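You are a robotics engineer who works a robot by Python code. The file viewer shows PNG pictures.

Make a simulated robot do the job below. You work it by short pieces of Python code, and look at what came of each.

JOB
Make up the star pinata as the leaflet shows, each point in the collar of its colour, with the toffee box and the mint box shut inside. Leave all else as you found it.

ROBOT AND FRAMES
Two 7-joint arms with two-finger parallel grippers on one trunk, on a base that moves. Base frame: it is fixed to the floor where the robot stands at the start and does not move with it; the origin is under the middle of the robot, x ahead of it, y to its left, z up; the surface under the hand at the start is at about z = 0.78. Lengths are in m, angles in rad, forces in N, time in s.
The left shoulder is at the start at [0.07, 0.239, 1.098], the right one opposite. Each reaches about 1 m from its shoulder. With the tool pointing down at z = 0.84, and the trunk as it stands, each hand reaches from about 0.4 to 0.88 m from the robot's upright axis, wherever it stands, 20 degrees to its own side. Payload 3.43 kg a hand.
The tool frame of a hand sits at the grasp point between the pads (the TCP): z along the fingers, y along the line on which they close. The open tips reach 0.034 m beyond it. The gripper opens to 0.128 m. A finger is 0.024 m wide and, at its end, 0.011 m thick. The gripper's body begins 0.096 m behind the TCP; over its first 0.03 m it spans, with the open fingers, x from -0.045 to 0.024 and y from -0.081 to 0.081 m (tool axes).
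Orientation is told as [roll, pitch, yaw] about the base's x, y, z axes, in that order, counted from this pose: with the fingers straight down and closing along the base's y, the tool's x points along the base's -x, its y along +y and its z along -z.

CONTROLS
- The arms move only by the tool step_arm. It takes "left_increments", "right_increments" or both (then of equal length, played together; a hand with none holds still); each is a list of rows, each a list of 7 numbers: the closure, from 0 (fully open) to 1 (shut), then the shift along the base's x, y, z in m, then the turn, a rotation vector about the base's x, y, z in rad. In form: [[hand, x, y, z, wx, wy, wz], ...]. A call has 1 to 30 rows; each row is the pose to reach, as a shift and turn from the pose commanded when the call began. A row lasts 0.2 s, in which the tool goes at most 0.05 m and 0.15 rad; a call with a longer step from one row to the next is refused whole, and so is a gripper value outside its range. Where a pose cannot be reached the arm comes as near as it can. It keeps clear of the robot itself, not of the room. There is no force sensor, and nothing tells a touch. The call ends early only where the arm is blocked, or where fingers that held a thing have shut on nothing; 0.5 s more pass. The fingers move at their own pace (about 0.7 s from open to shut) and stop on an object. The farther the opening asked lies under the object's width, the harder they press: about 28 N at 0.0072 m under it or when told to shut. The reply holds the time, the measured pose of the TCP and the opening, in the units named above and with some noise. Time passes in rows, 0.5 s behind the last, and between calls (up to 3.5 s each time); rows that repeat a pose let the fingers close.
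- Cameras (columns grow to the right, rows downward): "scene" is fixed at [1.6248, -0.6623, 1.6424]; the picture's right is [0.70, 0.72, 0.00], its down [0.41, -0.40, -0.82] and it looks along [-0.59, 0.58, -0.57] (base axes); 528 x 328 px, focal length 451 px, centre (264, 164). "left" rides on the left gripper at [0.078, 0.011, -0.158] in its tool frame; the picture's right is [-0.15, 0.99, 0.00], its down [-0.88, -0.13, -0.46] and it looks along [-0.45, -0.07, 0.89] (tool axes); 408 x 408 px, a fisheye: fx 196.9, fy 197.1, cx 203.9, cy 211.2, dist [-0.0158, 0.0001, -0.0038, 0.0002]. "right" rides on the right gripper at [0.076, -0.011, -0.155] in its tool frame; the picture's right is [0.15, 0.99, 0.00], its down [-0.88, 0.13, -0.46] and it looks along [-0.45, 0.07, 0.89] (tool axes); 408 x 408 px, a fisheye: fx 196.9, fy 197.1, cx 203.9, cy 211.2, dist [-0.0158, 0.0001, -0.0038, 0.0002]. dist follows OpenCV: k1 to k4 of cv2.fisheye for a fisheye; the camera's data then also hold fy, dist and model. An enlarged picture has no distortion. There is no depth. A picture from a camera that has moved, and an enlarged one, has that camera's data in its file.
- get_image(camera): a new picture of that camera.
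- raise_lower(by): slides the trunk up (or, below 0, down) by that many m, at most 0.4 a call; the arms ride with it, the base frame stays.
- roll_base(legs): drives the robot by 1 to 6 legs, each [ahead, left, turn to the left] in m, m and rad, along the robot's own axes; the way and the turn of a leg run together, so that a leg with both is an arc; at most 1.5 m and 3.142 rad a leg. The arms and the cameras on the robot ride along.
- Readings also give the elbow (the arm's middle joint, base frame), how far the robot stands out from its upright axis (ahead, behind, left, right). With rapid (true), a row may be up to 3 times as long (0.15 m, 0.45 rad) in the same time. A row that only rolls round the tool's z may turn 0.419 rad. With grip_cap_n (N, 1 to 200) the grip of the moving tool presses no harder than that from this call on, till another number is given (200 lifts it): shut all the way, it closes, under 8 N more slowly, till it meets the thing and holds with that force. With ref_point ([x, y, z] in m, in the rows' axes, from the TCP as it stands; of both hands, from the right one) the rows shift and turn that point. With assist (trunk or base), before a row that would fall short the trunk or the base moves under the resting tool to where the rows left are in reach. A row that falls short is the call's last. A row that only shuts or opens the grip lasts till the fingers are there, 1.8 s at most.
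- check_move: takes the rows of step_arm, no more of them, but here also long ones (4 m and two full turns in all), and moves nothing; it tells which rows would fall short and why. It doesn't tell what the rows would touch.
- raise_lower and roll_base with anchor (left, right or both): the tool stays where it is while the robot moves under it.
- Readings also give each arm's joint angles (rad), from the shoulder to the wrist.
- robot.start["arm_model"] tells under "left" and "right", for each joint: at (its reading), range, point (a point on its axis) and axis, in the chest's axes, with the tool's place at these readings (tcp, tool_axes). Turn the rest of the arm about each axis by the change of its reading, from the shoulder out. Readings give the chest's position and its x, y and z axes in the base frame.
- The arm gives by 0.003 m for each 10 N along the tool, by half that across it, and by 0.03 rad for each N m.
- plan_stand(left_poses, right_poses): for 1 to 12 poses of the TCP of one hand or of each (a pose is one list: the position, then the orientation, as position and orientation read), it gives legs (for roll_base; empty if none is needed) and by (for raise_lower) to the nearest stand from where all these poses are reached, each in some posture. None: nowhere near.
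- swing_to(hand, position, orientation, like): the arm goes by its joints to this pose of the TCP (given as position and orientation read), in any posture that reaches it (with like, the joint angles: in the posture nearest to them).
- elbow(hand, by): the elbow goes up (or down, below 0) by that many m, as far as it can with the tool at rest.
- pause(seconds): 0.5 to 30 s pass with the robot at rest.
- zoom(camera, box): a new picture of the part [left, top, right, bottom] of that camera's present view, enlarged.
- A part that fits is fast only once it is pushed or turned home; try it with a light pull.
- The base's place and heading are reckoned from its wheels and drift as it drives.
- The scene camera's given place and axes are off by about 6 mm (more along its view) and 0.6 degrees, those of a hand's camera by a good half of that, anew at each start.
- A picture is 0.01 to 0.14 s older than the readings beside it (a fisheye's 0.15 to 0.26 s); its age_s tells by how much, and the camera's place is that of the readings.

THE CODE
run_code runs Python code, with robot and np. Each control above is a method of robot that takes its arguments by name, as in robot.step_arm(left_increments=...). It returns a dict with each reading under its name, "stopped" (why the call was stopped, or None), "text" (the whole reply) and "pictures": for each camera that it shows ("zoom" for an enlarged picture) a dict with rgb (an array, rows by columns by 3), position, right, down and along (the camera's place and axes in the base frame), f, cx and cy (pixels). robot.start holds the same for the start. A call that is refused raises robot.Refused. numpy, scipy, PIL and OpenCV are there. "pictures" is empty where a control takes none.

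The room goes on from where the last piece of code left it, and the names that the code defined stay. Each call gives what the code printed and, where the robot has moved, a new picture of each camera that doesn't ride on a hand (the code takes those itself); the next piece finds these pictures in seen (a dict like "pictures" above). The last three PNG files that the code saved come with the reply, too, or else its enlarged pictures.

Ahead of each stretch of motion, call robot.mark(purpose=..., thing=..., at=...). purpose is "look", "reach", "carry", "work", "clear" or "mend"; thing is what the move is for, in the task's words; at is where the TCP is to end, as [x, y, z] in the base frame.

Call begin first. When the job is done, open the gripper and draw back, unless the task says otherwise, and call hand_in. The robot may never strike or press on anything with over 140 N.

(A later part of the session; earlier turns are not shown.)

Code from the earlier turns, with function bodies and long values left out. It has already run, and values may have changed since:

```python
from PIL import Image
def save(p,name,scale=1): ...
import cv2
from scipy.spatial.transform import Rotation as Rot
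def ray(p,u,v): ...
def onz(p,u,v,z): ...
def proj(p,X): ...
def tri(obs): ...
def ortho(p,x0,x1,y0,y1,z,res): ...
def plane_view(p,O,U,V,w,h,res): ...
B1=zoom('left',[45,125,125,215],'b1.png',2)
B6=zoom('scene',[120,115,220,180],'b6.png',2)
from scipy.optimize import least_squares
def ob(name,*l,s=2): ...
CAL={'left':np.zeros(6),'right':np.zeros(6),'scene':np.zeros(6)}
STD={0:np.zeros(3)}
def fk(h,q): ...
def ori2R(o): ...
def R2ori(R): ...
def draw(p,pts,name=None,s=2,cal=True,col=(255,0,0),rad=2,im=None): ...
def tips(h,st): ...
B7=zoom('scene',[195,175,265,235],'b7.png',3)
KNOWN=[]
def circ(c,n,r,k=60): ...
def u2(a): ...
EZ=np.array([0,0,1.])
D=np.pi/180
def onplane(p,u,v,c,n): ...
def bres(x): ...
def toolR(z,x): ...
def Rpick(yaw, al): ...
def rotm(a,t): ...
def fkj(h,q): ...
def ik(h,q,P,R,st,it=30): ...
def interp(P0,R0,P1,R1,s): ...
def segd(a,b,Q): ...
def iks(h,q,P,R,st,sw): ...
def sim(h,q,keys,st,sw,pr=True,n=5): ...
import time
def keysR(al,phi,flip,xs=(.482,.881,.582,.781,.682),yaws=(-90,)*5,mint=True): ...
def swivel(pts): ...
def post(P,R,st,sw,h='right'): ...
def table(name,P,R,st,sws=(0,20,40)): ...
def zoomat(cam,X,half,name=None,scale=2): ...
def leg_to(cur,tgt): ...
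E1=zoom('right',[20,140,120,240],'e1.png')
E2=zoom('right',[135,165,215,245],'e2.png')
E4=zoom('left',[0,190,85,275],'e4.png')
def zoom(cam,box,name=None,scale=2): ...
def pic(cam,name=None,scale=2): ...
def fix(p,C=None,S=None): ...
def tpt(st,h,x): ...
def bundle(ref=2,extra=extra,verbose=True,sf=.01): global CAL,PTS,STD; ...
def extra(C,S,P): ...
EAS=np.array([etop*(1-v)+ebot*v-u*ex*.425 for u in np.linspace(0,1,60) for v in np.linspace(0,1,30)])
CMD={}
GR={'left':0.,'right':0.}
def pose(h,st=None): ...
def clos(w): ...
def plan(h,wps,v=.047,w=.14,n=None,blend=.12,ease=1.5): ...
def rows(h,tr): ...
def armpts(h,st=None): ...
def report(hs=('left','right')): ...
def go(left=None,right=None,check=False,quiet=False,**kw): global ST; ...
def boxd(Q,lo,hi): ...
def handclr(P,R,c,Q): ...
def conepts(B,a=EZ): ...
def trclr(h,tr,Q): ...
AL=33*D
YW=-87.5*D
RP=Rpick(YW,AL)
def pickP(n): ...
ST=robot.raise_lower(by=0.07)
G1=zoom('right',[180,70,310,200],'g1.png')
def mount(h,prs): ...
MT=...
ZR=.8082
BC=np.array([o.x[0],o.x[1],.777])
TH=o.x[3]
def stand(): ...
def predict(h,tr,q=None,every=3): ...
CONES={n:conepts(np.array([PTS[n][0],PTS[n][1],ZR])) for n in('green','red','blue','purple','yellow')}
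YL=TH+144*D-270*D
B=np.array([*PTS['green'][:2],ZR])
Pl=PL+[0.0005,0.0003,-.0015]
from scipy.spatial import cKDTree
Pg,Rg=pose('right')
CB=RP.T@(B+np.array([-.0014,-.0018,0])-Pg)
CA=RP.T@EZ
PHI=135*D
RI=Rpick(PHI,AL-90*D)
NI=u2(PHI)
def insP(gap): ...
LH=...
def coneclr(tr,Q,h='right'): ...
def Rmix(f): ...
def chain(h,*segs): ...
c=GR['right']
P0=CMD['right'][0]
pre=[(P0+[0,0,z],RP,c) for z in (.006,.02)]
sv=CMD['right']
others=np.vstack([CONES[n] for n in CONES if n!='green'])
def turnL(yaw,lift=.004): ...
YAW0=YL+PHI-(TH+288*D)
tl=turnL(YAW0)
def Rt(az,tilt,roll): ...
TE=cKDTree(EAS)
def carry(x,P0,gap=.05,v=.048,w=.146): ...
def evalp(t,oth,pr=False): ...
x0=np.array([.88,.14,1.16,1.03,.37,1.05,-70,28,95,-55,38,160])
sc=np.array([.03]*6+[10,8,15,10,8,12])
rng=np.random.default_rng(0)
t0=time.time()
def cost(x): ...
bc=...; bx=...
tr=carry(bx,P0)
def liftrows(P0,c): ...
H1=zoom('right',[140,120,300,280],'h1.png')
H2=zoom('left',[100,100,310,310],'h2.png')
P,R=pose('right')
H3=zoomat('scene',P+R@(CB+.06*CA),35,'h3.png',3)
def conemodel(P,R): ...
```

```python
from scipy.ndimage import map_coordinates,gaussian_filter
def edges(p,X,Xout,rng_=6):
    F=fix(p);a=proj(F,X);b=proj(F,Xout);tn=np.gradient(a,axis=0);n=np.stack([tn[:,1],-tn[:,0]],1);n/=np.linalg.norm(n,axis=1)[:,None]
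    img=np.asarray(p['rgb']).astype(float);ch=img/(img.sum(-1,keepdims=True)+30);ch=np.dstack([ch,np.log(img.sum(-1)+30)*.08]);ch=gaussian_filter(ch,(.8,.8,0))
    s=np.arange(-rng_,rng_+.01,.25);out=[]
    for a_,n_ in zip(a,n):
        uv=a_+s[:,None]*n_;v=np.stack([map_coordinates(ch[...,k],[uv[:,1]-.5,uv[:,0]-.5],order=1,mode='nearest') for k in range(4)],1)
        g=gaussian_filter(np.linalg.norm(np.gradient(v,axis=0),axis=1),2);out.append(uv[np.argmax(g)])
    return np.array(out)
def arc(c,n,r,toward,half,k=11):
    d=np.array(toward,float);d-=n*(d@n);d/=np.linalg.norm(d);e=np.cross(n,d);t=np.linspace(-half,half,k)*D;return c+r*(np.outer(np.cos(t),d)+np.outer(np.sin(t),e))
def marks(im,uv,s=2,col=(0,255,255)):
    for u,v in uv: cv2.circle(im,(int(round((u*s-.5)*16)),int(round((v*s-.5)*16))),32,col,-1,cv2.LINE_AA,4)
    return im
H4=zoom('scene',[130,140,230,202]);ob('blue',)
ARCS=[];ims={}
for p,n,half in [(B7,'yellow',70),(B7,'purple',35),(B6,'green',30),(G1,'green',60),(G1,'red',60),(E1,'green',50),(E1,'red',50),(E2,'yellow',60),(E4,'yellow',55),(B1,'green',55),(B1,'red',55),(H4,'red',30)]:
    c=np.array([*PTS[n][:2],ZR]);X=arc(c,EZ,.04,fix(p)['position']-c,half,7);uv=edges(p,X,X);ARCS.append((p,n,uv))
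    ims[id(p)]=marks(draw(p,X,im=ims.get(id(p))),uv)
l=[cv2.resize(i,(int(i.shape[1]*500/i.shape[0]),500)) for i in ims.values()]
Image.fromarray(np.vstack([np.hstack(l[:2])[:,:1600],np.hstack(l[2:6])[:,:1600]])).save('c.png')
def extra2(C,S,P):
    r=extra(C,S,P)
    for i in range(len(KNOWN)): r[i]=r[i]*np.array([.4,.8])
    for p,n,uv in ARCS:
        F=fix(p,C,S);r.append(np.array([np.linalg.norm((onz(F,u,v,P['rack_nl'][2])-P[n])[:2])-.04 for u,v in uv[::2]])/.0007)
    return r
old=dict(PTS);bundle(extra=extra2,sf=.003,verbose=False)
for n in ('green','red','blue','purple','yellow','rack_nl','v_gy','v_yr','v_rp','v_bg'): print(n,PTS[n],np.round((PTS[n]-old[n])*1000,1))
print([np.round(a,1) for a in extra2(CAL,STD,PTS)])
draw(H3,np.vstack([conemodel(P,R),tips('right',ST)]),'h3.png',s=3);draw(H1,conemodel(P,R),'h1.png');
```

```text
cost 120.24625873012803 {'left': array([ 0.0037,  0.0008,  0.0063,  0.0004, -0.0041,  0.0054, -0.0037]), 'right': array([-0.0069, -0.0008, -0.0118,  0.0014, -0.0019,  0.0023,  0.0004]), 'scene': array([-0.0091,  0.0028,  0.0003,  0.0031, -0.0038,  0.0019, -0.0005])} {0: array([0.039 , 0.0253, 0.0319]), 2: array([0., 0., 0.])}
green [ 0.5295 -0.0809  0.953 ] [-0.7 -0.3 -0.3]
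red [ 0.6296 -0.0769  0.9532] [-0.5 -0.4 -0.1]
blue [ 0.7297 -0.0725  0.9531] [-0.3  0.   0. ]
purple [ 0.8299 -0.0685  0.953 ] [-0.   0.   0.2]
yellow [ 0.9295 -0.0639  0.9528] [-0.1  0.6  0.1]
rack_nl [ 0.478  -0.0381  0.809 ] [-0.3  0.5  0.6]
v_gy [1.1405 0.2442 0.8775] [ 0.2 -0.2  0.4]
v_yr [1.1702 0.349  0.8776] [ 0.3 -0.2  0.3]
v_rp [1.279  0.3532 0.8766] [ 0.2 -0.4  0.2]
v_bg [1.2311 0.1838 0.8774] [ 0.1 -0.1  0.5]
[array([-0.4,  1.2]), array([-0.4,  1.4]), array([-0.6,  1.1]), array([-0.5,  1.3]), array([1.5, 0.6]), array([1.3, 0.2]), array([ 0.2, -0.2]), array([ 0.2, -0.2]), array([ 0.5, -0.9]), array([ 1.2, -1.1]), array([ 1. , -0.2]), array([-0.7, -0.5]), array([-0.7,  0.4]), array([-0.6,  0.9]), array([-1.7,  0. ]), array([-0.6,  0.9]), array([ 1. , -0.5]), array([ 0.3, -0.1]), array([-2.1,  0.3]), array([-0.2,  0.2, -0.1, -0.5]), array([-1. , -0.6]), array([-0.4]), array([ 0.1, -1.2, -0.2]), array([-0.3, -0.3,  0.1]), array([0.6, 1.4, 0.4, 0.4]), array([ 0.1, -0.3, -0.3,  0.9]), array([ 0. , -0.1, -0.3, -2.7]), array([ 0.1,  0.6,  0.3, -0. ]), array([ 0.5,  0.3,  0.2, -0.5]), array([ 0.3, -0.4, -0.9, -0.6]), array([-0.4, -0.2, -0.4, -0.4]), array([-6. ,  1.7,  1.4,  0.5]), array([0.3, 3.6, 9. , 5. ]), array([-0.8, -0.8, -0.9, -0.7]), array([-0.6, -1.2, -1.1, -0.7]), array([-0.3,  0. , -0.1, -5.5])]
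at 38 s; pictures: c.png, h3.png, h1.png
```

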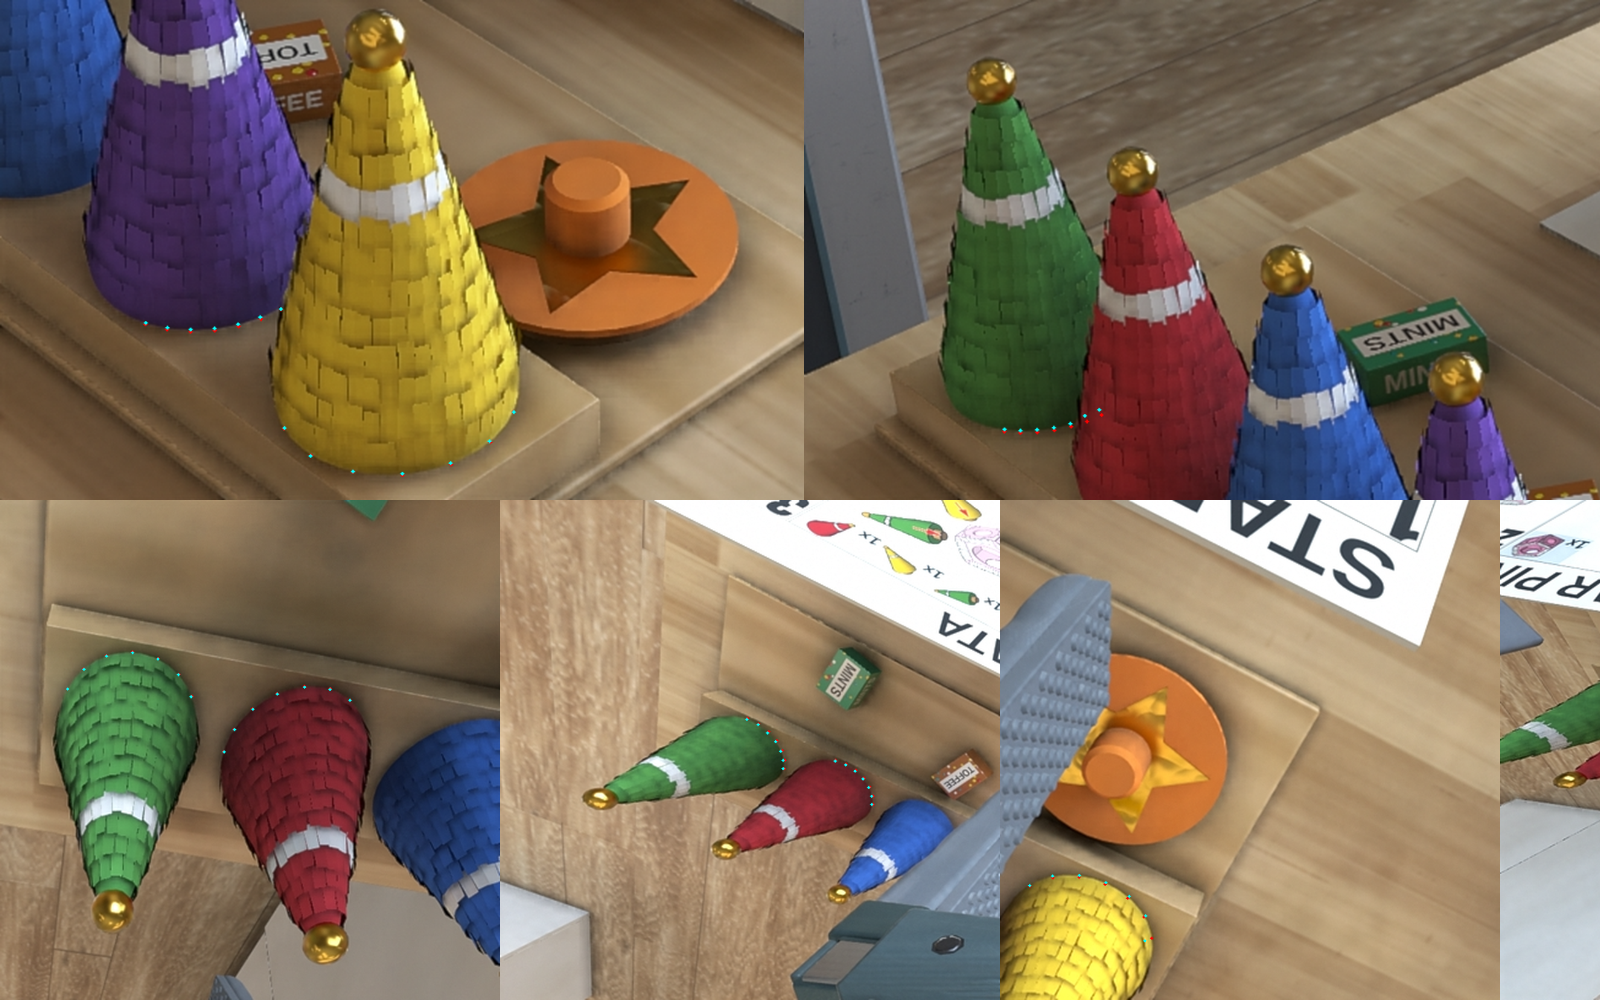

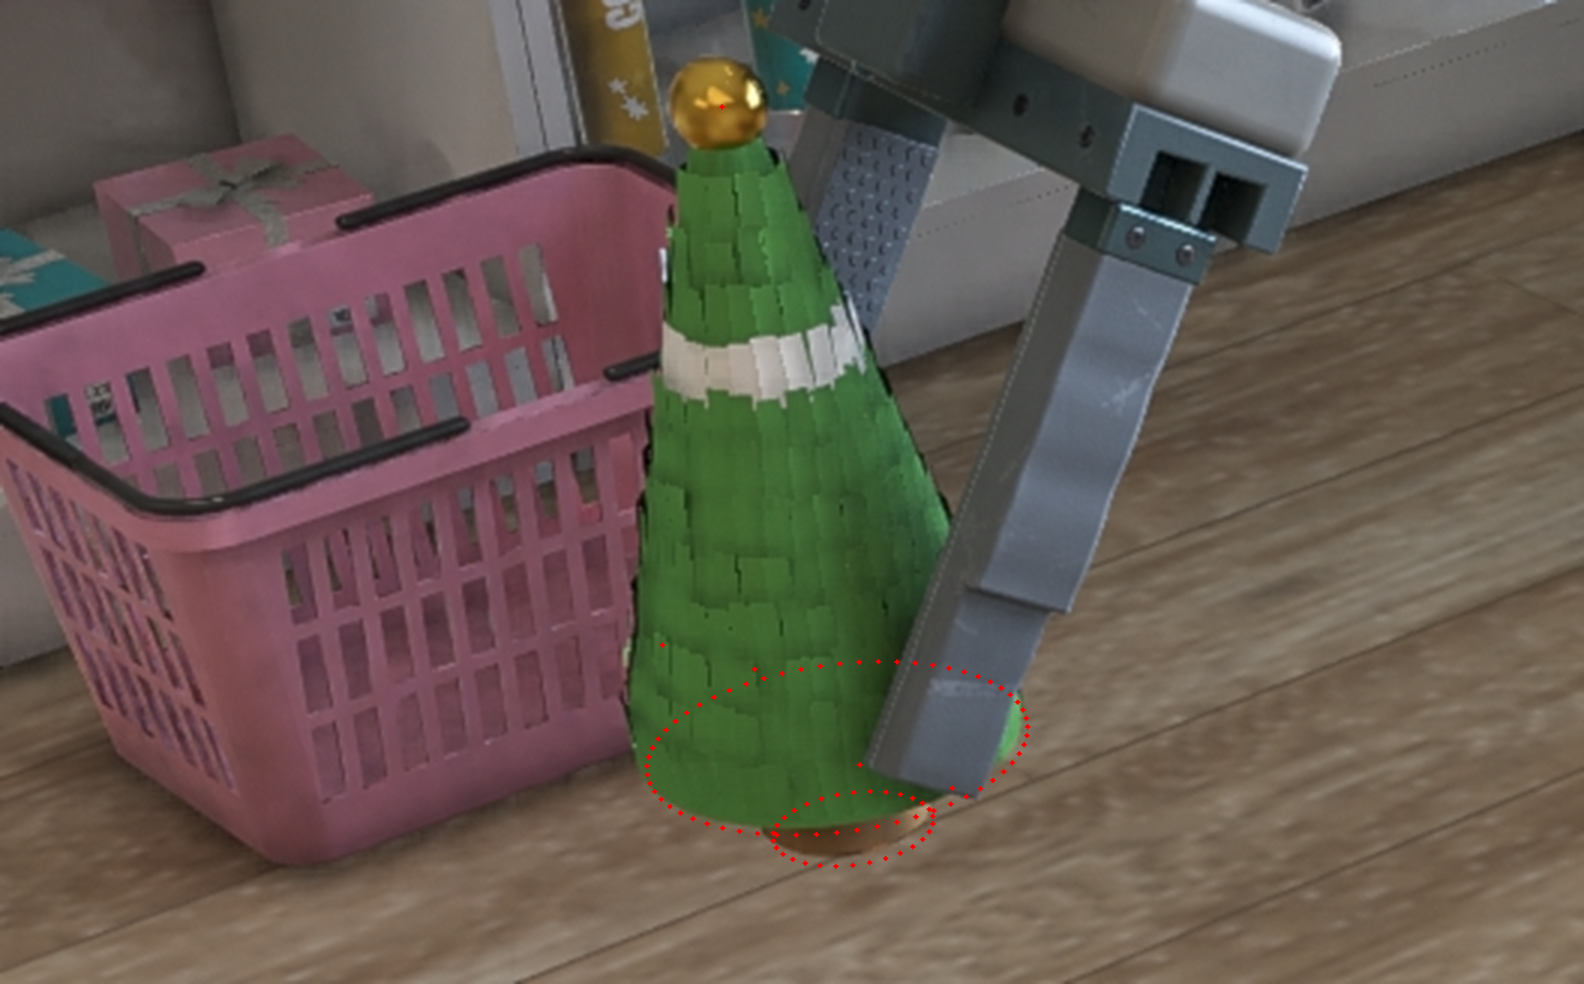

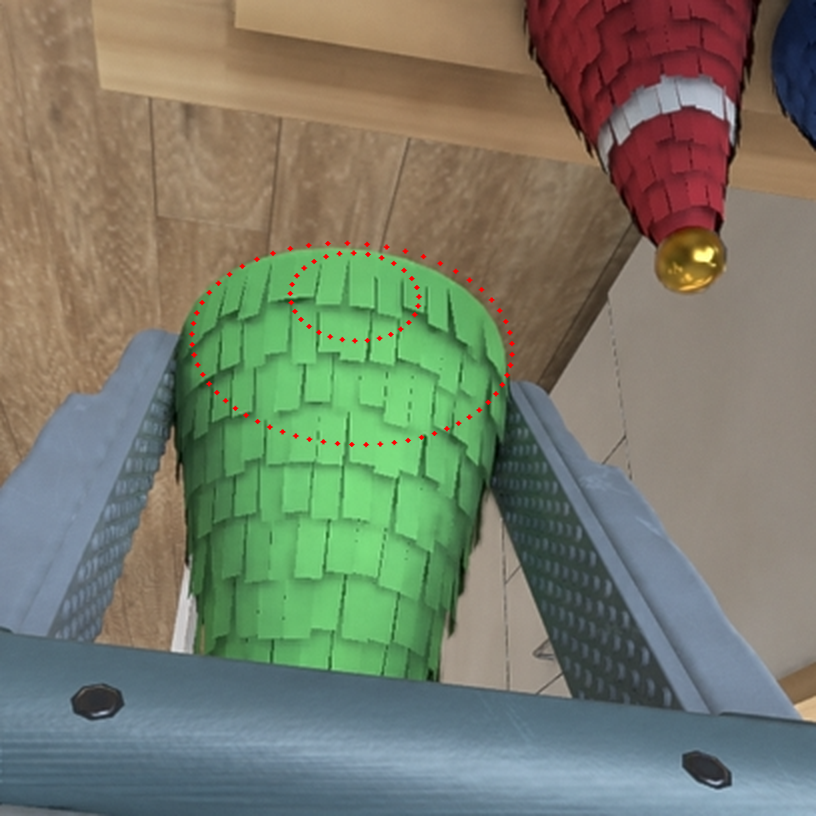

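```python
ZR=.8088
CB=CB+RP.T@np.array([0,-.0018,.0005]);CB[1]=0;print(CB)
def bez(C,s):
    C=[np.array(c,float) for c in C]
    while len(C)>1: C=[a+(b-a)*s for a,b in zip(C,C[1:])]
    return C[0]
def Rlt(v): # lean vector (x,y) and yaw
    return Rot.from_rotvec([v[1],-v[0],0]).as_matrix()@Rpick(v[2],0)
LP=np.r_[AL*u2(YW)[:2],YW];LI=np.r_[(90*D-AL)*u2(PHI-np.pi)[:2],PHI]
print(Rot.from_matrix(Rlt(LP)@RP.T).magnitude(),Rot.from_matrix(Rlt(LI)@RI.T).magnitude())
def bpath(PC,LC,c0,c1=None,v=.0485,w=.1465,ease=1.2,n=None):
    c1=c0 if c1 is None else c1
    ss=np.linspace(0,1,41);Ps=np.array([bez(PC,s) for s in ss]);Rs=Rot.from_matrix([Rlt(bez(LC,s)) for s in ss])
    L=np.maximum(np.linalg.norm(np.diff(Ps,axis=0),axis=1)/v,(Rs[1:]*Rs[:-1].inv()).magnitude()/w);cum=np.r_[0,np.cumsum(L)];T=cum[-1]
    N=n or int(np.ceil(T+ease));t=np.arange(N)+.5;vel=np.minimum(1,np.minimum(t,N-t)/ease);s=np.interp(np.cumsum(vel)/vel.sum()*T,cum,ss)
    bpath.T=T
    return [(bez(PC,x),Rlt(bez(LC,x)),c0+(c1-c0)*x) for x in s]
def carry(x,Pa,Pb,c): return bpath([Pa,x[0:3],x[3:6],Pb],[LP,x[6:9],x[9:12],LI],c)
TLH=cKDTree(LH[120:]);Bod=np.vstack([BC+.077*NI+a*u2(PHI+90*D)+z*EZ for a in np.linspace(-.055,.055,12) for z in np.linspace(0,.1,11)]);TB=cKDTree(Bod)
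def evalp(t,oth,pr=False,q=None):
    q=np.array(ST['right_joint angles'] if q is None else q);st=stand();C=np.vstack([conepts(CB,CA)[::3],circ(CB-.022*CA,CA,.018,8)]);m=[];TO=cKDTree(oth)
    for P,R,c in t:
        q,e,pts=ik('right',q,P,R,st,8);W=P+C@R.T
        m.append([min(handclr(P,R,c,EAS[::2]),TE.query(W)[0].min()),min(handclr(P,R,c,LH[120:]),TLH.query(W)[0].min()),2.51-q[3],min(segd(pts[3],pts[5],EAS[::2]),segd(pts[1],pts[3],EAS[::2])),-e,TO.query(W)[0].min(),TB.query(W)[0].min()])
    m=np.array(m)
    if pr: print(np.round(m.T*1000).astype(int))
    return m.min(0)
def optc(x0,Pa,Pb,oth,secs=20):
    sc=np.array([.03]*6+[.15]*6);t0=time.time()
    def cost(x):
        t=carry(x,Pa,Pb,GR['right']);T=bpath.T;m=evalp(t,oth);ln=np.linalg.norm(np.diff([a[0] for a in t],axis=0),axis=1).sum()
        return T*.05+ln+max(0,T-28.7)+100*(max(0,.055-m[0])+max(0,.05-m[1])+.2*max(0,.1-m[2])+max(0,.11-m[3])-5*m[4]+max(0,.045-m[5])+max(0,.025-m[6]))
    bx,bc=x0,cost(x0)
    while time.time()-t0<secs:
        x=bx+sc*rng.normal(size=12)*rng.choice([.1,.3,1])*(rng.random(12)<.6);cc=cost(x)
        if cc<bc: bx,bc=x,cc
    print(bx,bc);return bx
np.set_printoptions(linewidth=200)
x0=np.r_[[.75,.1,1.3],[1.02,.42,1.3],LP*[.5,.5,1]+[0,0,1.3],LI*[.2,.2,1]-[0,0,1.0]]
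XC=optc(x0,CMD['right'][0],insP(.05),others,40);tr=carry(XC,CMD['right'][0],insP(.05),GR['right']);print(len(tr),evalp(tr,others,True));predict('right',tr)
go(right=tr[:30],check=True)
```

```text
[0.0086 0.     0.0392]
7.43327599891849e-17 1.8162967421312137e-16
[ 0.7302  0.1283  1.2232  1.0816  0.5135  1.2423 -0.0743 -0.3081 -0.1613 -0.5503  0.1251  0.9403] 2.4218545436489527
[[ 130  126  130  140  149  143  124  104   87   77   66   59   57   55   58   62   68   78   89   99  109  119  120  122  126  125  112   94   70   60]
 [ 546  524  502  474  444  417  392  370  351  326  295  262  234  212  191  164  136  111   91   75   64   53   51   55   60   62   70   69   77   82]
 [1026  917  815  718  628  544  466  396  332  276  229  189  158  135  119  109  104  102  102  103  107  113  125  144  176  222  285  369  475  527]
 [ 243  254  266  279  291  302  312  322  330  337  341  342  342  342  340  335  327  317  304  289  273  257  240  223  205  187  169  151  135  129]
 [   0    0    0    0    0    0    0    0    0    0    0    0    0    0    0    0    0    0    0    0    0    0    0    0    0    0    0    0    0    0]
 [  66   69   76   93  115  143  167  190  214  240  261  283  308  329  344  361  376  390  403  415  424  433  436  437  434  429  421  413  405  401]
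 [ 676  651  625  598  572  547  521  492  464  437  412  386  359  333  309  286  262  239  218  199  176  154  131  108   86   66   49   39   31   28]]
30 [ 0.0553  0.0506  0.102   0.1288 -0.0001  0.0664  0.028 ]
0 e 0.000 [ 1.31  1.37 -1.58  1.48  1.19 -0.83  0.61] sw 10 clr 0.243
3 e 0.000 [ 1.43  1.4  -1.57  1.79  1.12 -1.15  0.41] sw 5 clr 0.279
6 e 0.000 [ 1.52  1.34 -1.56  2.04  1.16 -1.45  0.24] sw 1 clr 0.312
9 e 0.000 [ 1.59  1.18 -1.56  2.23  1.28 -1.68  0.12] sw -1 clr 0.337
12 e 0.000 [ 1.62  0.93 -1.57  2.35  1.43 -1.79  0.06] sw -0 clr 0.342
15 e 0.000 [ 1.6   0.66 -1.58  2.4   1.48 -1.79 -0.04] sw 1 clr 0.335
18 e 0.000 [ 1.53  0.43 -1.65  2.41  1.34 -1.75 -0.23] sw 1 clr 0.304
21 e 0.000 [ 1.44  0.27 -1.82  2.4   1.01 -1.69 -0.47] sw 4 clr 0.257
24 e 0.000 [ 1.35  0.17 -2.1   2.33  0.54 -1.63 -0.67] sw 10 clr 0.205
27 e 0.000 [ 1.25  0.08 -2.43  2.14  0.04 -1.61 -0.77] sw 20 clr 0.151
29 e 0.000 [ 1.17  0.03 -2.57  1.98 -0.16 -1.62 -0.79] sw 26 clr 0.129
30 rows right hand would fall short: row 24, 25, 26, 27, 28, 29, 30 (row 24: joint 6, 7 at its end (1 is at the shoulder); short by 0.011 m and 2.478 rad; another posture of the arm reaches the last pose; with assist the robot looks for a place from which the rows are in reach)
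at 40 s; pictures: scene
```

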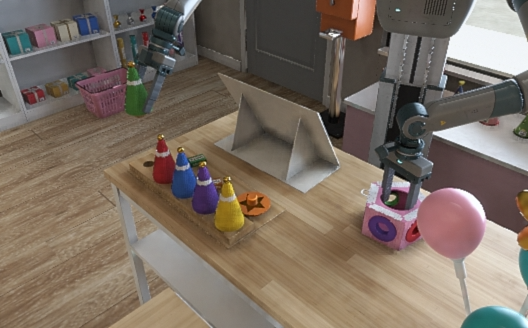

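```python
def rows(h,tr):
    out=[];pv=np.zeros(3)
    for P,R,c in tr:
        v=Rot.from_matrix(R@CMD[h][1].T).as_rotvec();n=np.linalg.norm(v)
        if n>1:
            v2=v*(n-2*np.pi)/n
            if np.linalg.norm(v2-pv)<np.linalg.norm(v-pv): v=v2
        pv=v;out.append([float(np.clip(c,0,1))]+[float(a) for a in P-CMD[h][0]]+[float(a) for a in v])
    return out
A=np.array(rows('right',tr));print(np.round(np.linalg.norm(np.diff(A[:,4:],axis=0),axis=1),3))
go(right=tr,check=True)
```

```text
[0.145 0.145 0.145 0.145 0.145 0.145 0.145 0.145 0.145 0.145 0.145 0.146 0.146 0.147 0.148 0.149 0.152 0.155 0.158 0.164 0.17  0.178 0.187 0.196 0.207 0.218 0.23  0.243 0.106]
30 rows every row is in reach
at 42 s; pictures: scene
```

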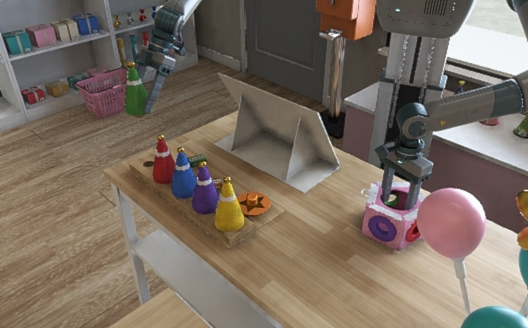

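```python
try:
    go(right=tr)
except robot.Refused as e:
    print('refused',e)
H1=zoom('right',[130,70,330,270],'h1.png');H2=pic('left','h2.png')
P,R=pose('right');H3=zoomat('scene',BC+.08*NI+[0,0,.07],50,'h3.png',3)
def bodymodel(c,phi): return np.vstack([circ(c+.1*EZ,EZ,.0456,30),circ(c+.0768*u2(phi)+.05*EZ,u2(phi),.041,40),circ(c+.0768*u2(phi)+.05*EZ,u2(phi),.0203,24),[c+.1*EZ+.0927*u2(phi+(36+72*k)*D) for k in range(5)]])
draw(H3,np.vstack([conemodel(P,R),tips('right',ST)]),'h3.png',s=3,im=draw(H3,bodymodel(BC,PHI),s=3,col=(0,255,255)));draw(H1,conemodel(P,R),'h1.png',im=draw(H1,bodymodel(BC,PHI),col=(0,255,255)));
```

```text
left P [1.2285 0.2785 0.8832] err mm [0.7 1.4 1.7] rot [ 0.005 -0.002  0.007] w 0.0698 q [1.274, 0.351, -1.799, 1.506, 1.295, -1.236, -2.482] sw 175 clr 0.284
right P [1.112  0.3946 0.8451] err mm [1.  1.6 4. ] rot [ 0.001 -0.001  0.005] w 0.0785 q [1.054, 0.195, -2.365, 2.007, -0.284, -1.581, -1.04] sw 10 clr 0.103
t 50.9 stopped None chest [0.9197, 0.7912, 1.3687] base [0.9183, 0.7939, -1.146]
at 52 s; pictures: scene, h2.png, h3.png, h1.png
```

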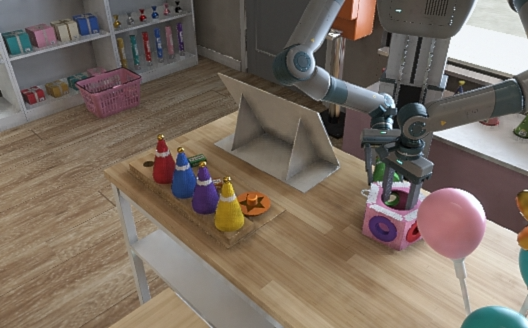

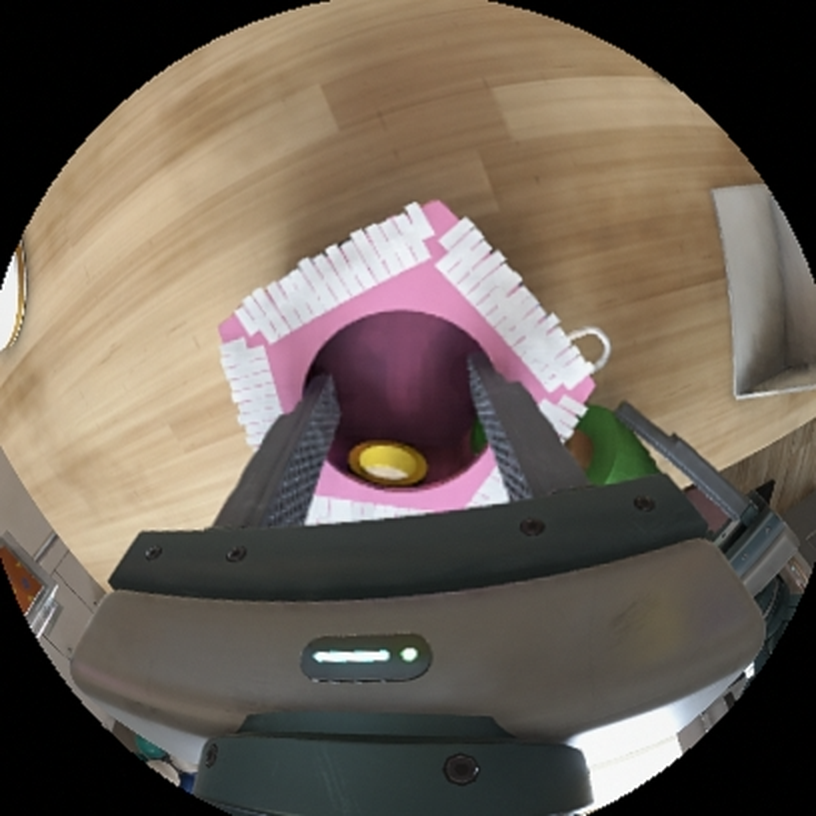

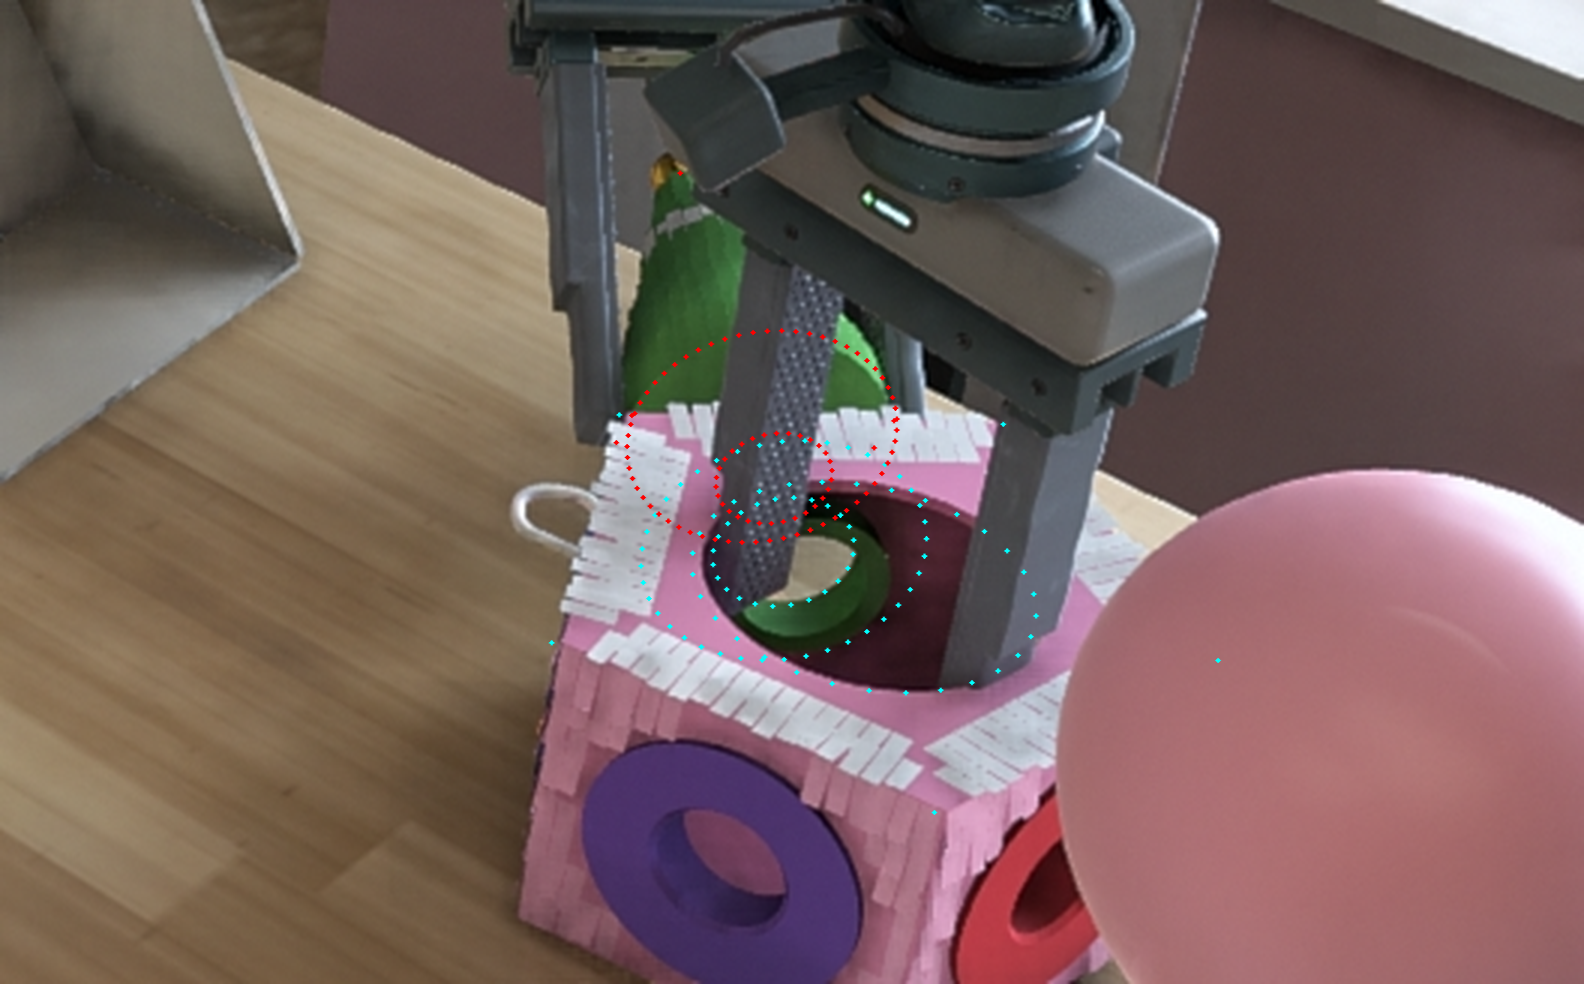

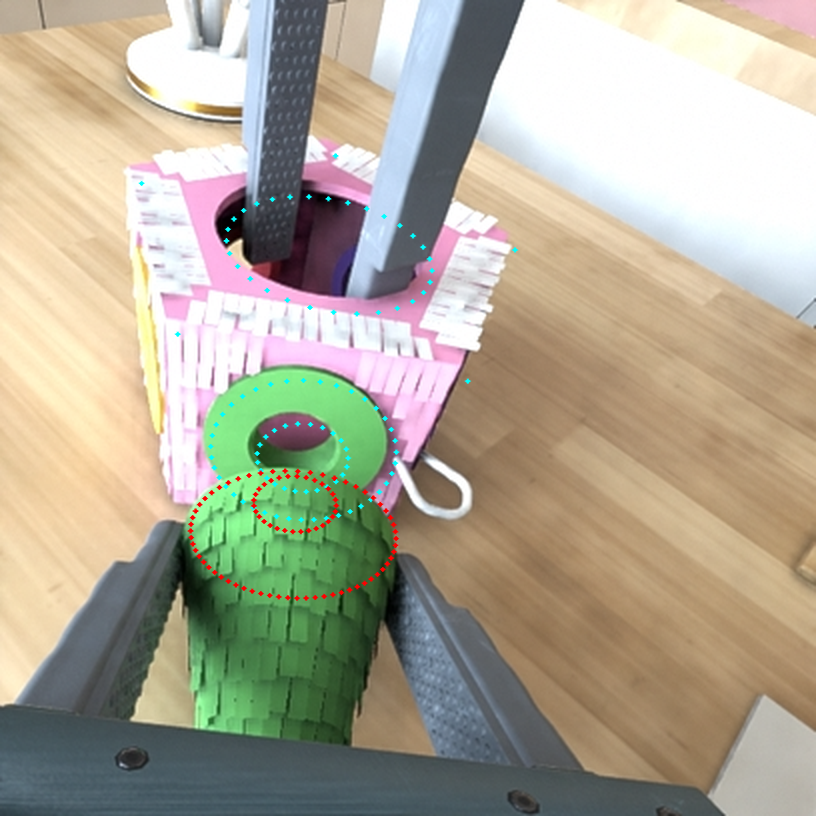

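```python
def toolfrom(p):
    fix(p);t,Rm=MT[p['cam']];R=p['_M']@Rm.T;return p['position']-R@t,R
H1=zoom('right',[150,105,260,215]);H2=zoom('left',[265,175,365,275]);H3=zoomat('scene',BC+.05*NI+[0,0,.07],40)
P,R=toolfrom(H1);print('right err',(P-CMD['right'][0])*1000,Rot.from_matrix(R@RI.T).as_rotvec());Pl_,Rl_=toolfrom(H2);print('left err',(Pl_-CMD['left'][0])*1000,Rot.from_matrix(Rl_@CMD['left'][1].T).as_rotvec())
for p,nm,s in ((H1,'h1.png',2.5),(H2,'h2.png',2),(H3,'h3.png',3)): draw(p,conemodel(P,R),nm,s=s,im=draw(p,bodymodel(BC,PHI),s=s,col=(0,255,255)))
```

```text
right err [0.821  2.9203 4.9866] [ 0.0014 -0.001   0.002 ]
left err [1.2116 1.0239 0.6496] [ 0.0034 -0.0027  0.0028]
at 54 s; pictures: h1.png, h2.png, h3.png
```

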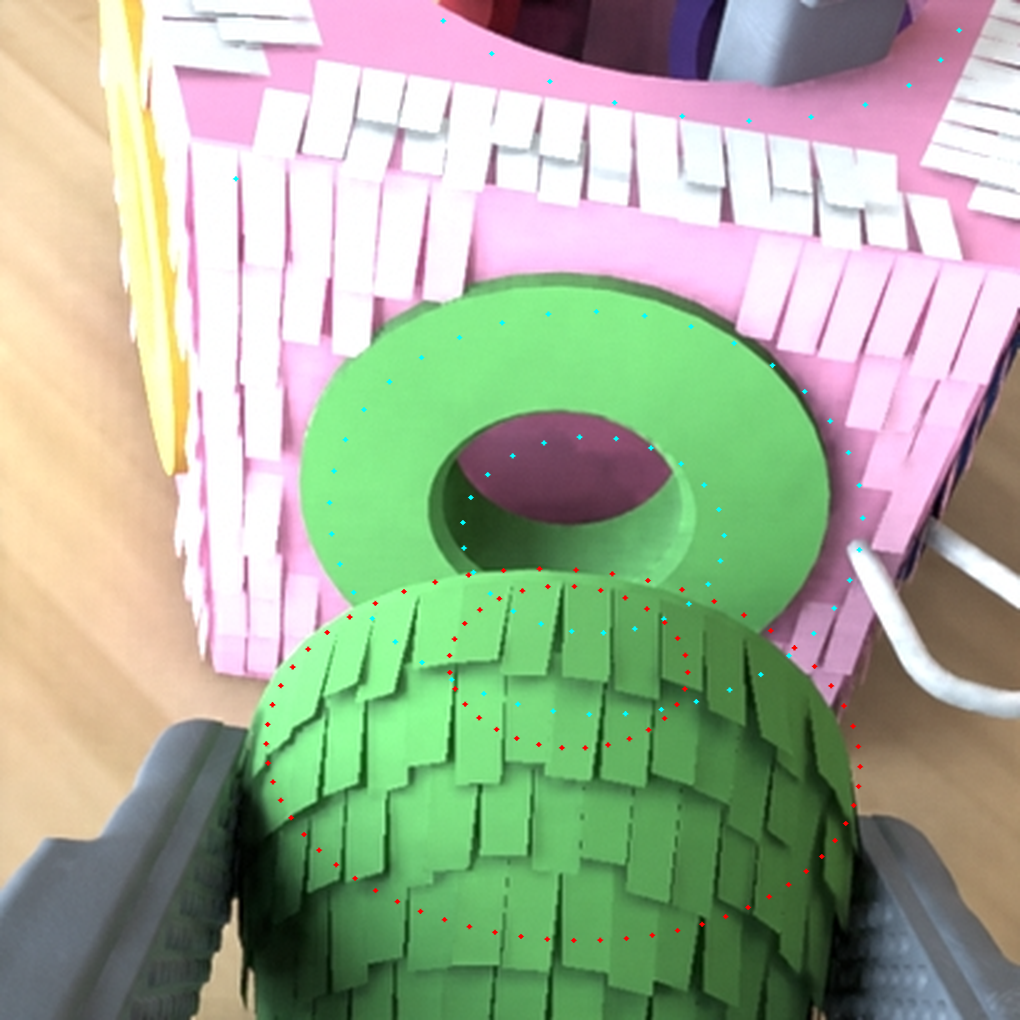

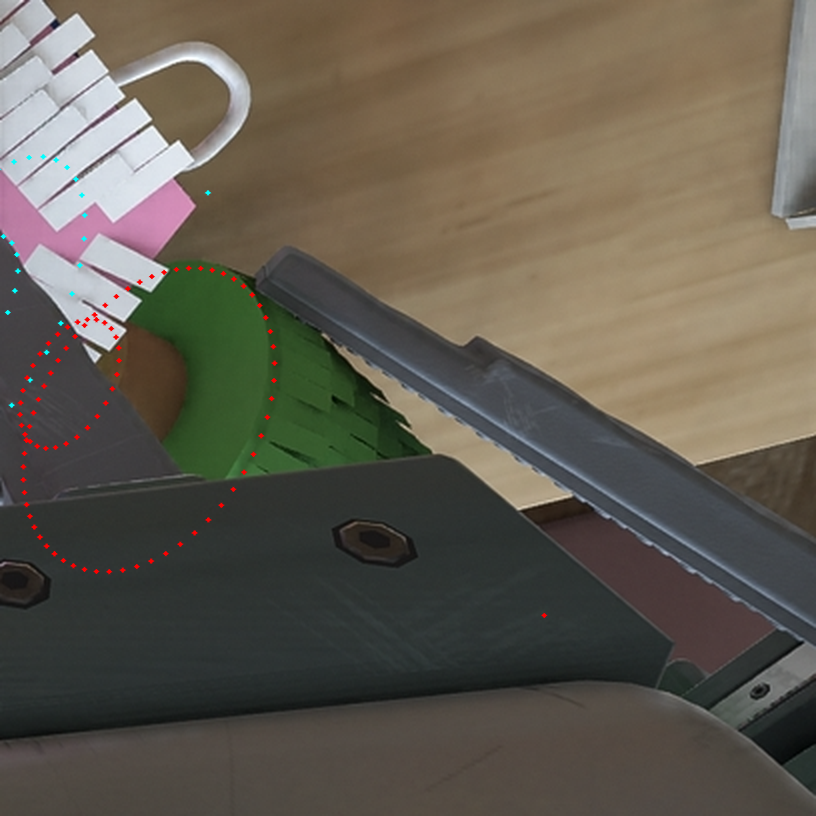

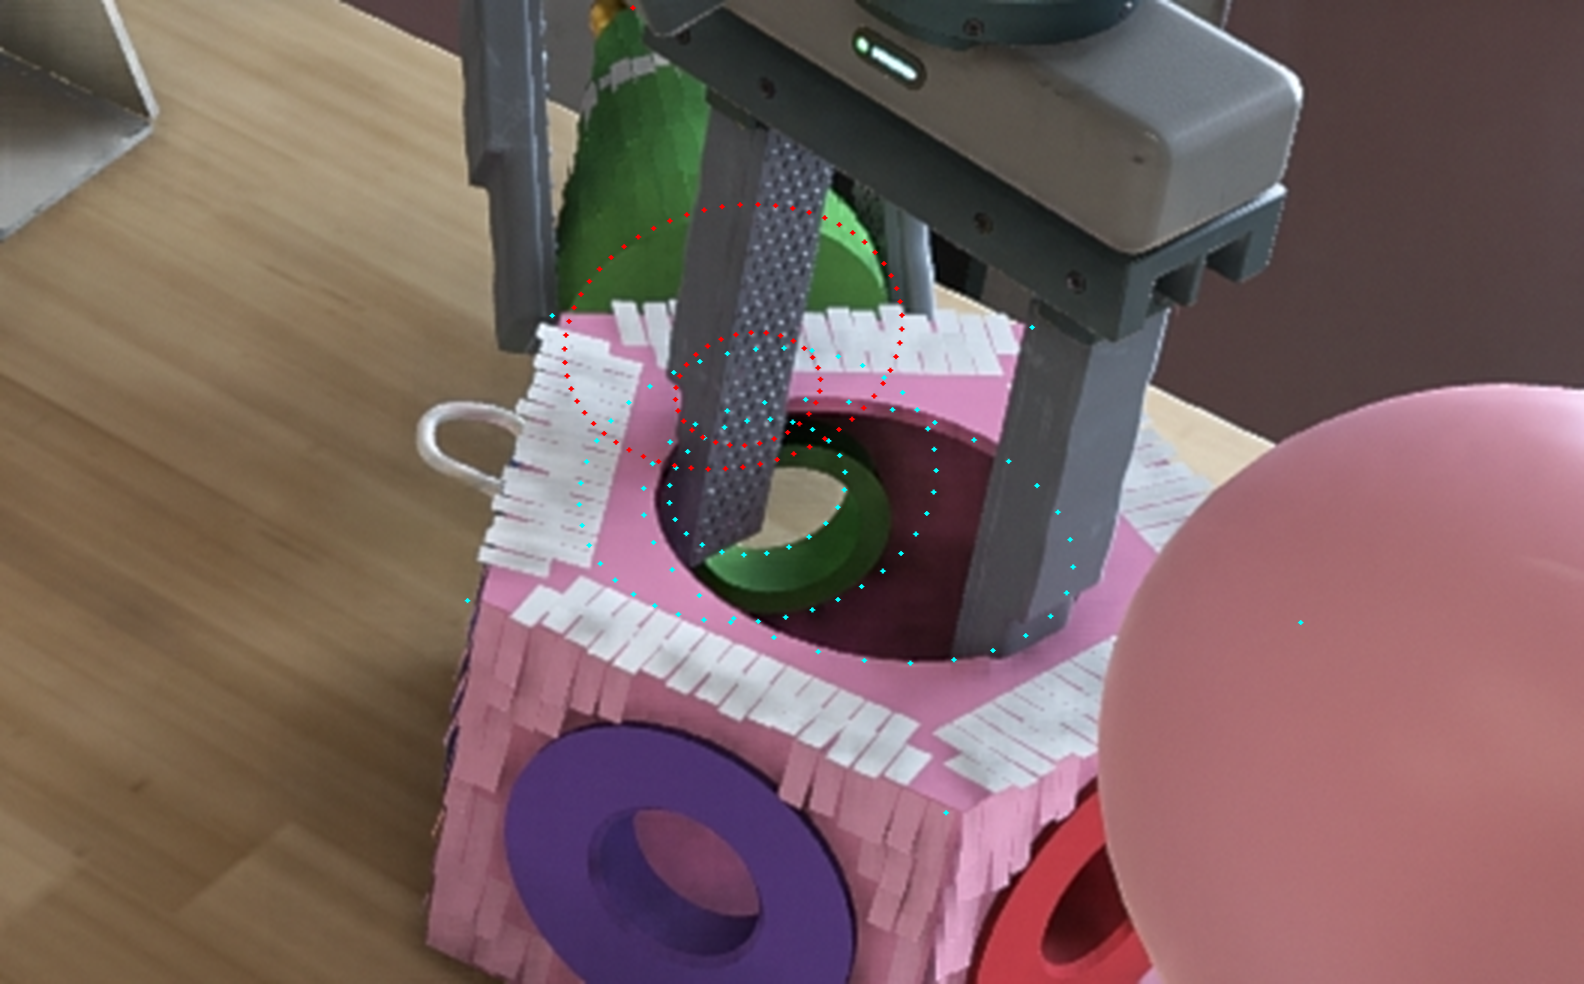

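```python
V=np.array([PTS[n] for n in('v_rp','v_yr','v_gy','v_bg','v_pb')])
o=least_squares(lambda x:(np.array([x[:3]+x[4]*u2(x[3]+(108+72*k)*D) for k in range(5)])-V).ravel(),[1.2,.27,.88,-.87,.093]);print(o.x)
c0=np.array([o.x[0],o.x[1],.7772]);g0=o.x[3]-72*D
BF={n:rotm(EZ,-g0)@(PTS[n]-c0) for n in PTS if n[:2] in('v_','f_')}   # body frame, x along the green collar
for k,n in enumerate(('v_bg','v_pb','v_rp','v_yr','v_gy')): BF[n]=.0927*u2((36+72*k)*D)+.1*EZ
for n in BF:
    if n[0]=='f': BF[n][2]=.1005
def cirres(F,uv,c,n,r):
    Q=proj(F,circ(c,n,r,180));out=[]
    for x in uv:
        i=np.argmin(np.linalg.norm(Q-x,axis=1));t=Q[(i+1)%180]-Q[i-1];t/=np.linalg.norm(t);d=x-Q[i];out.append(d[0]*t[1]-d[1]*t[0])
    return np.array(out)
def relfit(views,k,P,R):
    """views: (pic, scale, dict(feat={},collar=[],hole=[],base=[],peg=[],ball=()))"""
    def res(x,pr=False):
        c=x[:3];Rb=Rot.from_rotvec([x[4],x[5],0]).as_matrix()@rotm(EZ,x[3]);n=Rb@[1,0,0];Rg=Rb@rotm(EZ,72*D*k);B=x[6:9];a=u2(x[9])*np.cos(x[10])+EZ*np.sin(x[10]);cc=c+Rb@[.0772,0,.05];r=[]
        for i,(p,s,d) in enumerate(views):
            F=fix(p);e=x[14+6*i:20+6*i];Re=Rot.from_rotvec(e[3:]).as_matrix();F.update(position=F['position']+e[:3],right=Re@F['right'],down=Re@F['down'],along=Re@F['along'])
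            r.append(e/(np.array([.0005]*3+[.0003]*3) if p['cam']=='scene' else np.array([.003]*3+[.005]*3)))
            for nm,uv in d.get('feat',{}).items(): r.append((proj(F,c+Rg@BF[nm])-np.array(uv)/s)/1.)
            for key,(C_,N_,r_) in dict(collar=(cc,n,x[11]),hole=(cc,n,x[12]),base=(B,a,.04),peg=(B,a,x[13])).items():
                if key in d: r.append(cirres(F,np.array(d[key])/s,C_,N_,r_))
            if 'ball' in d: r.append((proj(F,B+.145*a)-np.array(d['ball'])/s)/2)
        a0=R@CA;r+=[x[4:6]/.004,[(c[2]-.7772)/.001],(a-a0)/.01,(B-P-R@CB)/.006,(x[11:14]-[.041,.0205,.017])/.001]
        if pr: return cc,n,B,a,r
        return np.concatenate(r)
    x0=np.r_[BC,PHI,0,0,P+R@CB,PHI,0,.041,.0205,.017,np.zeros(6*len(views))]
    o=least_squares(res,x0,loss='soft_l1',x_scale=.003,diff_step=None);cc,n,B,a,r=res(o.x,True);t=np.cross(EZ,n)
    print('rms',np.sqrt(np.mean(o.fun**2)),'max',np.abs(o.fun).max(),'body',o.x[:3],'phi %.2f'%(o.x[3]/D),'tilt',o.x[4:6],'radii',o.x[11:14],'cam',np.round(o.x[14:]*1000,1))
    print('cone yaw %.2f pitch %.2f'%(o.x[9]/D,o.x[10]/D),'base gap/lat/up mm',np.round(np.array([(B-cc)@n,(B-cc)@t,(B-cc)[2]])*1000,1),'tip',np.round(np.array([(B-.02*a-cc)@t,(B-.02*a-cc)[2]])*1000,1))
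    return cc,n,B,a
views=[(H1,2.5,dict(feat=dict(f_g_y=(318,60),f_g_b=(897,155),f_y_g=(323,46),f_b_g=(920,165),v_gy=(190,139)),collar=[(301,480),(829,500),(567,286),(352,603),(768,630)],hole=[(429,505),(696,520),(563,407)],base=[(550,570),(400,593),(700,600),(352,612),(765,634)])),
(H2,2,dict(feat=dict(v_bg=(196,208),f_b_g=(57,231),f_g_b=(37,244)),base=[(210,271),(248,303),(265,370),(250,435),(225,474)],peg=[(150,330),(187,380),(168,432)])),
(H3,3,dict(feat=dict(v_bg=(561,313),v_pb=(481,600),v_rp=(961,811),f_g_y=(1003,374),f_b_g=(644,365),f_b_p=(590,567),f_p_b=(581,576),f_p_r=(920,722),f_r_p=(935,733)),base=[(680,222),(620,254),(575,305),(825,230),(865,260),(886,298)]))]
cc,n,Bq,a=relfit(views,0,P,R)
relfit(views[:1],0,P,R);relfit(views[:2],0,P,R);relfit(views[::2],0,P,R)
draw(H1,[Bq],'h1.png',s=2.5);draw(H3,np.vstack([circ(Bq,a,.04,24),[Bq+.145*a]]),'h3.png',s=3);
```

```text
[ 1.2274  0.2765  0.878  -0.9006  0.0925]
rms 0.8434837671201153 max 3.814994474131963 body [1.2291 0.2791 0.7774] phi 135.17 tilt [0.0019 0.0012] radii [0.0399 0.0204 0.019 ] cam [-1.1 -2.  -4.2  0.5  0.4 -2.9  1.4 -0.2  1.7  0.6  2.   9.9  0.   0.1 -0.   0.  -0.  -0. ]
cone yaw 135.43 pitch -0.32 base gap/lat/up mm [51.4  1.   0.9] tip [0.9 1. ]
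rms 0.5730145896386685 max 2.2039788471418973 body [1.2307 0.2809 0.7776] phi 134.92 tilt [-0.0002  0.0013] radii [0.04   0.0204 0.017 ] cam [ 0.  -0.4 -4.   1.7 -0.7 -0.1]
cone yaw 135.12 pitch 0.04 base gap/lat/up mm [51.8  1.8  1.1] tip [1.7 1.1]
rms 0.9376091979194476 max 3.645452256626751 body [1.2287 0.2788 0.7774] phi 134.25 tilt [-0.0002  0.0012] radii [0.04   0.0204 0.0191] cam [-0.3 -0.9 -4.1  2.7 -1.7 -8.8  0.5  0.8  1.3  0.4  1.8  3.7]
cone yaw 135.28 pitch -0.25 base gap/lat/up mm [51.7  1.5  1.1] tip [1.1 1.2]
rms 0.5425105571896207 max 2.2181281174956524 body [1.2294 0.2788 0.7776] phi 135.17 tilt [0.0011 0.0012] radii [0.0399 0.0204 0.017 ] cam [-1.1 -2.4 -4.   0.5  0.3 -1.4  0.   0.1 -0.   0.  -0.  -0. ]
cone yaw 135.36 pitch -0.01 base gap/lat/up mm [51.8  1.2  1.1] tip [1.2 1.1]
at 54 s; pictures: h1.png, h3.png
```

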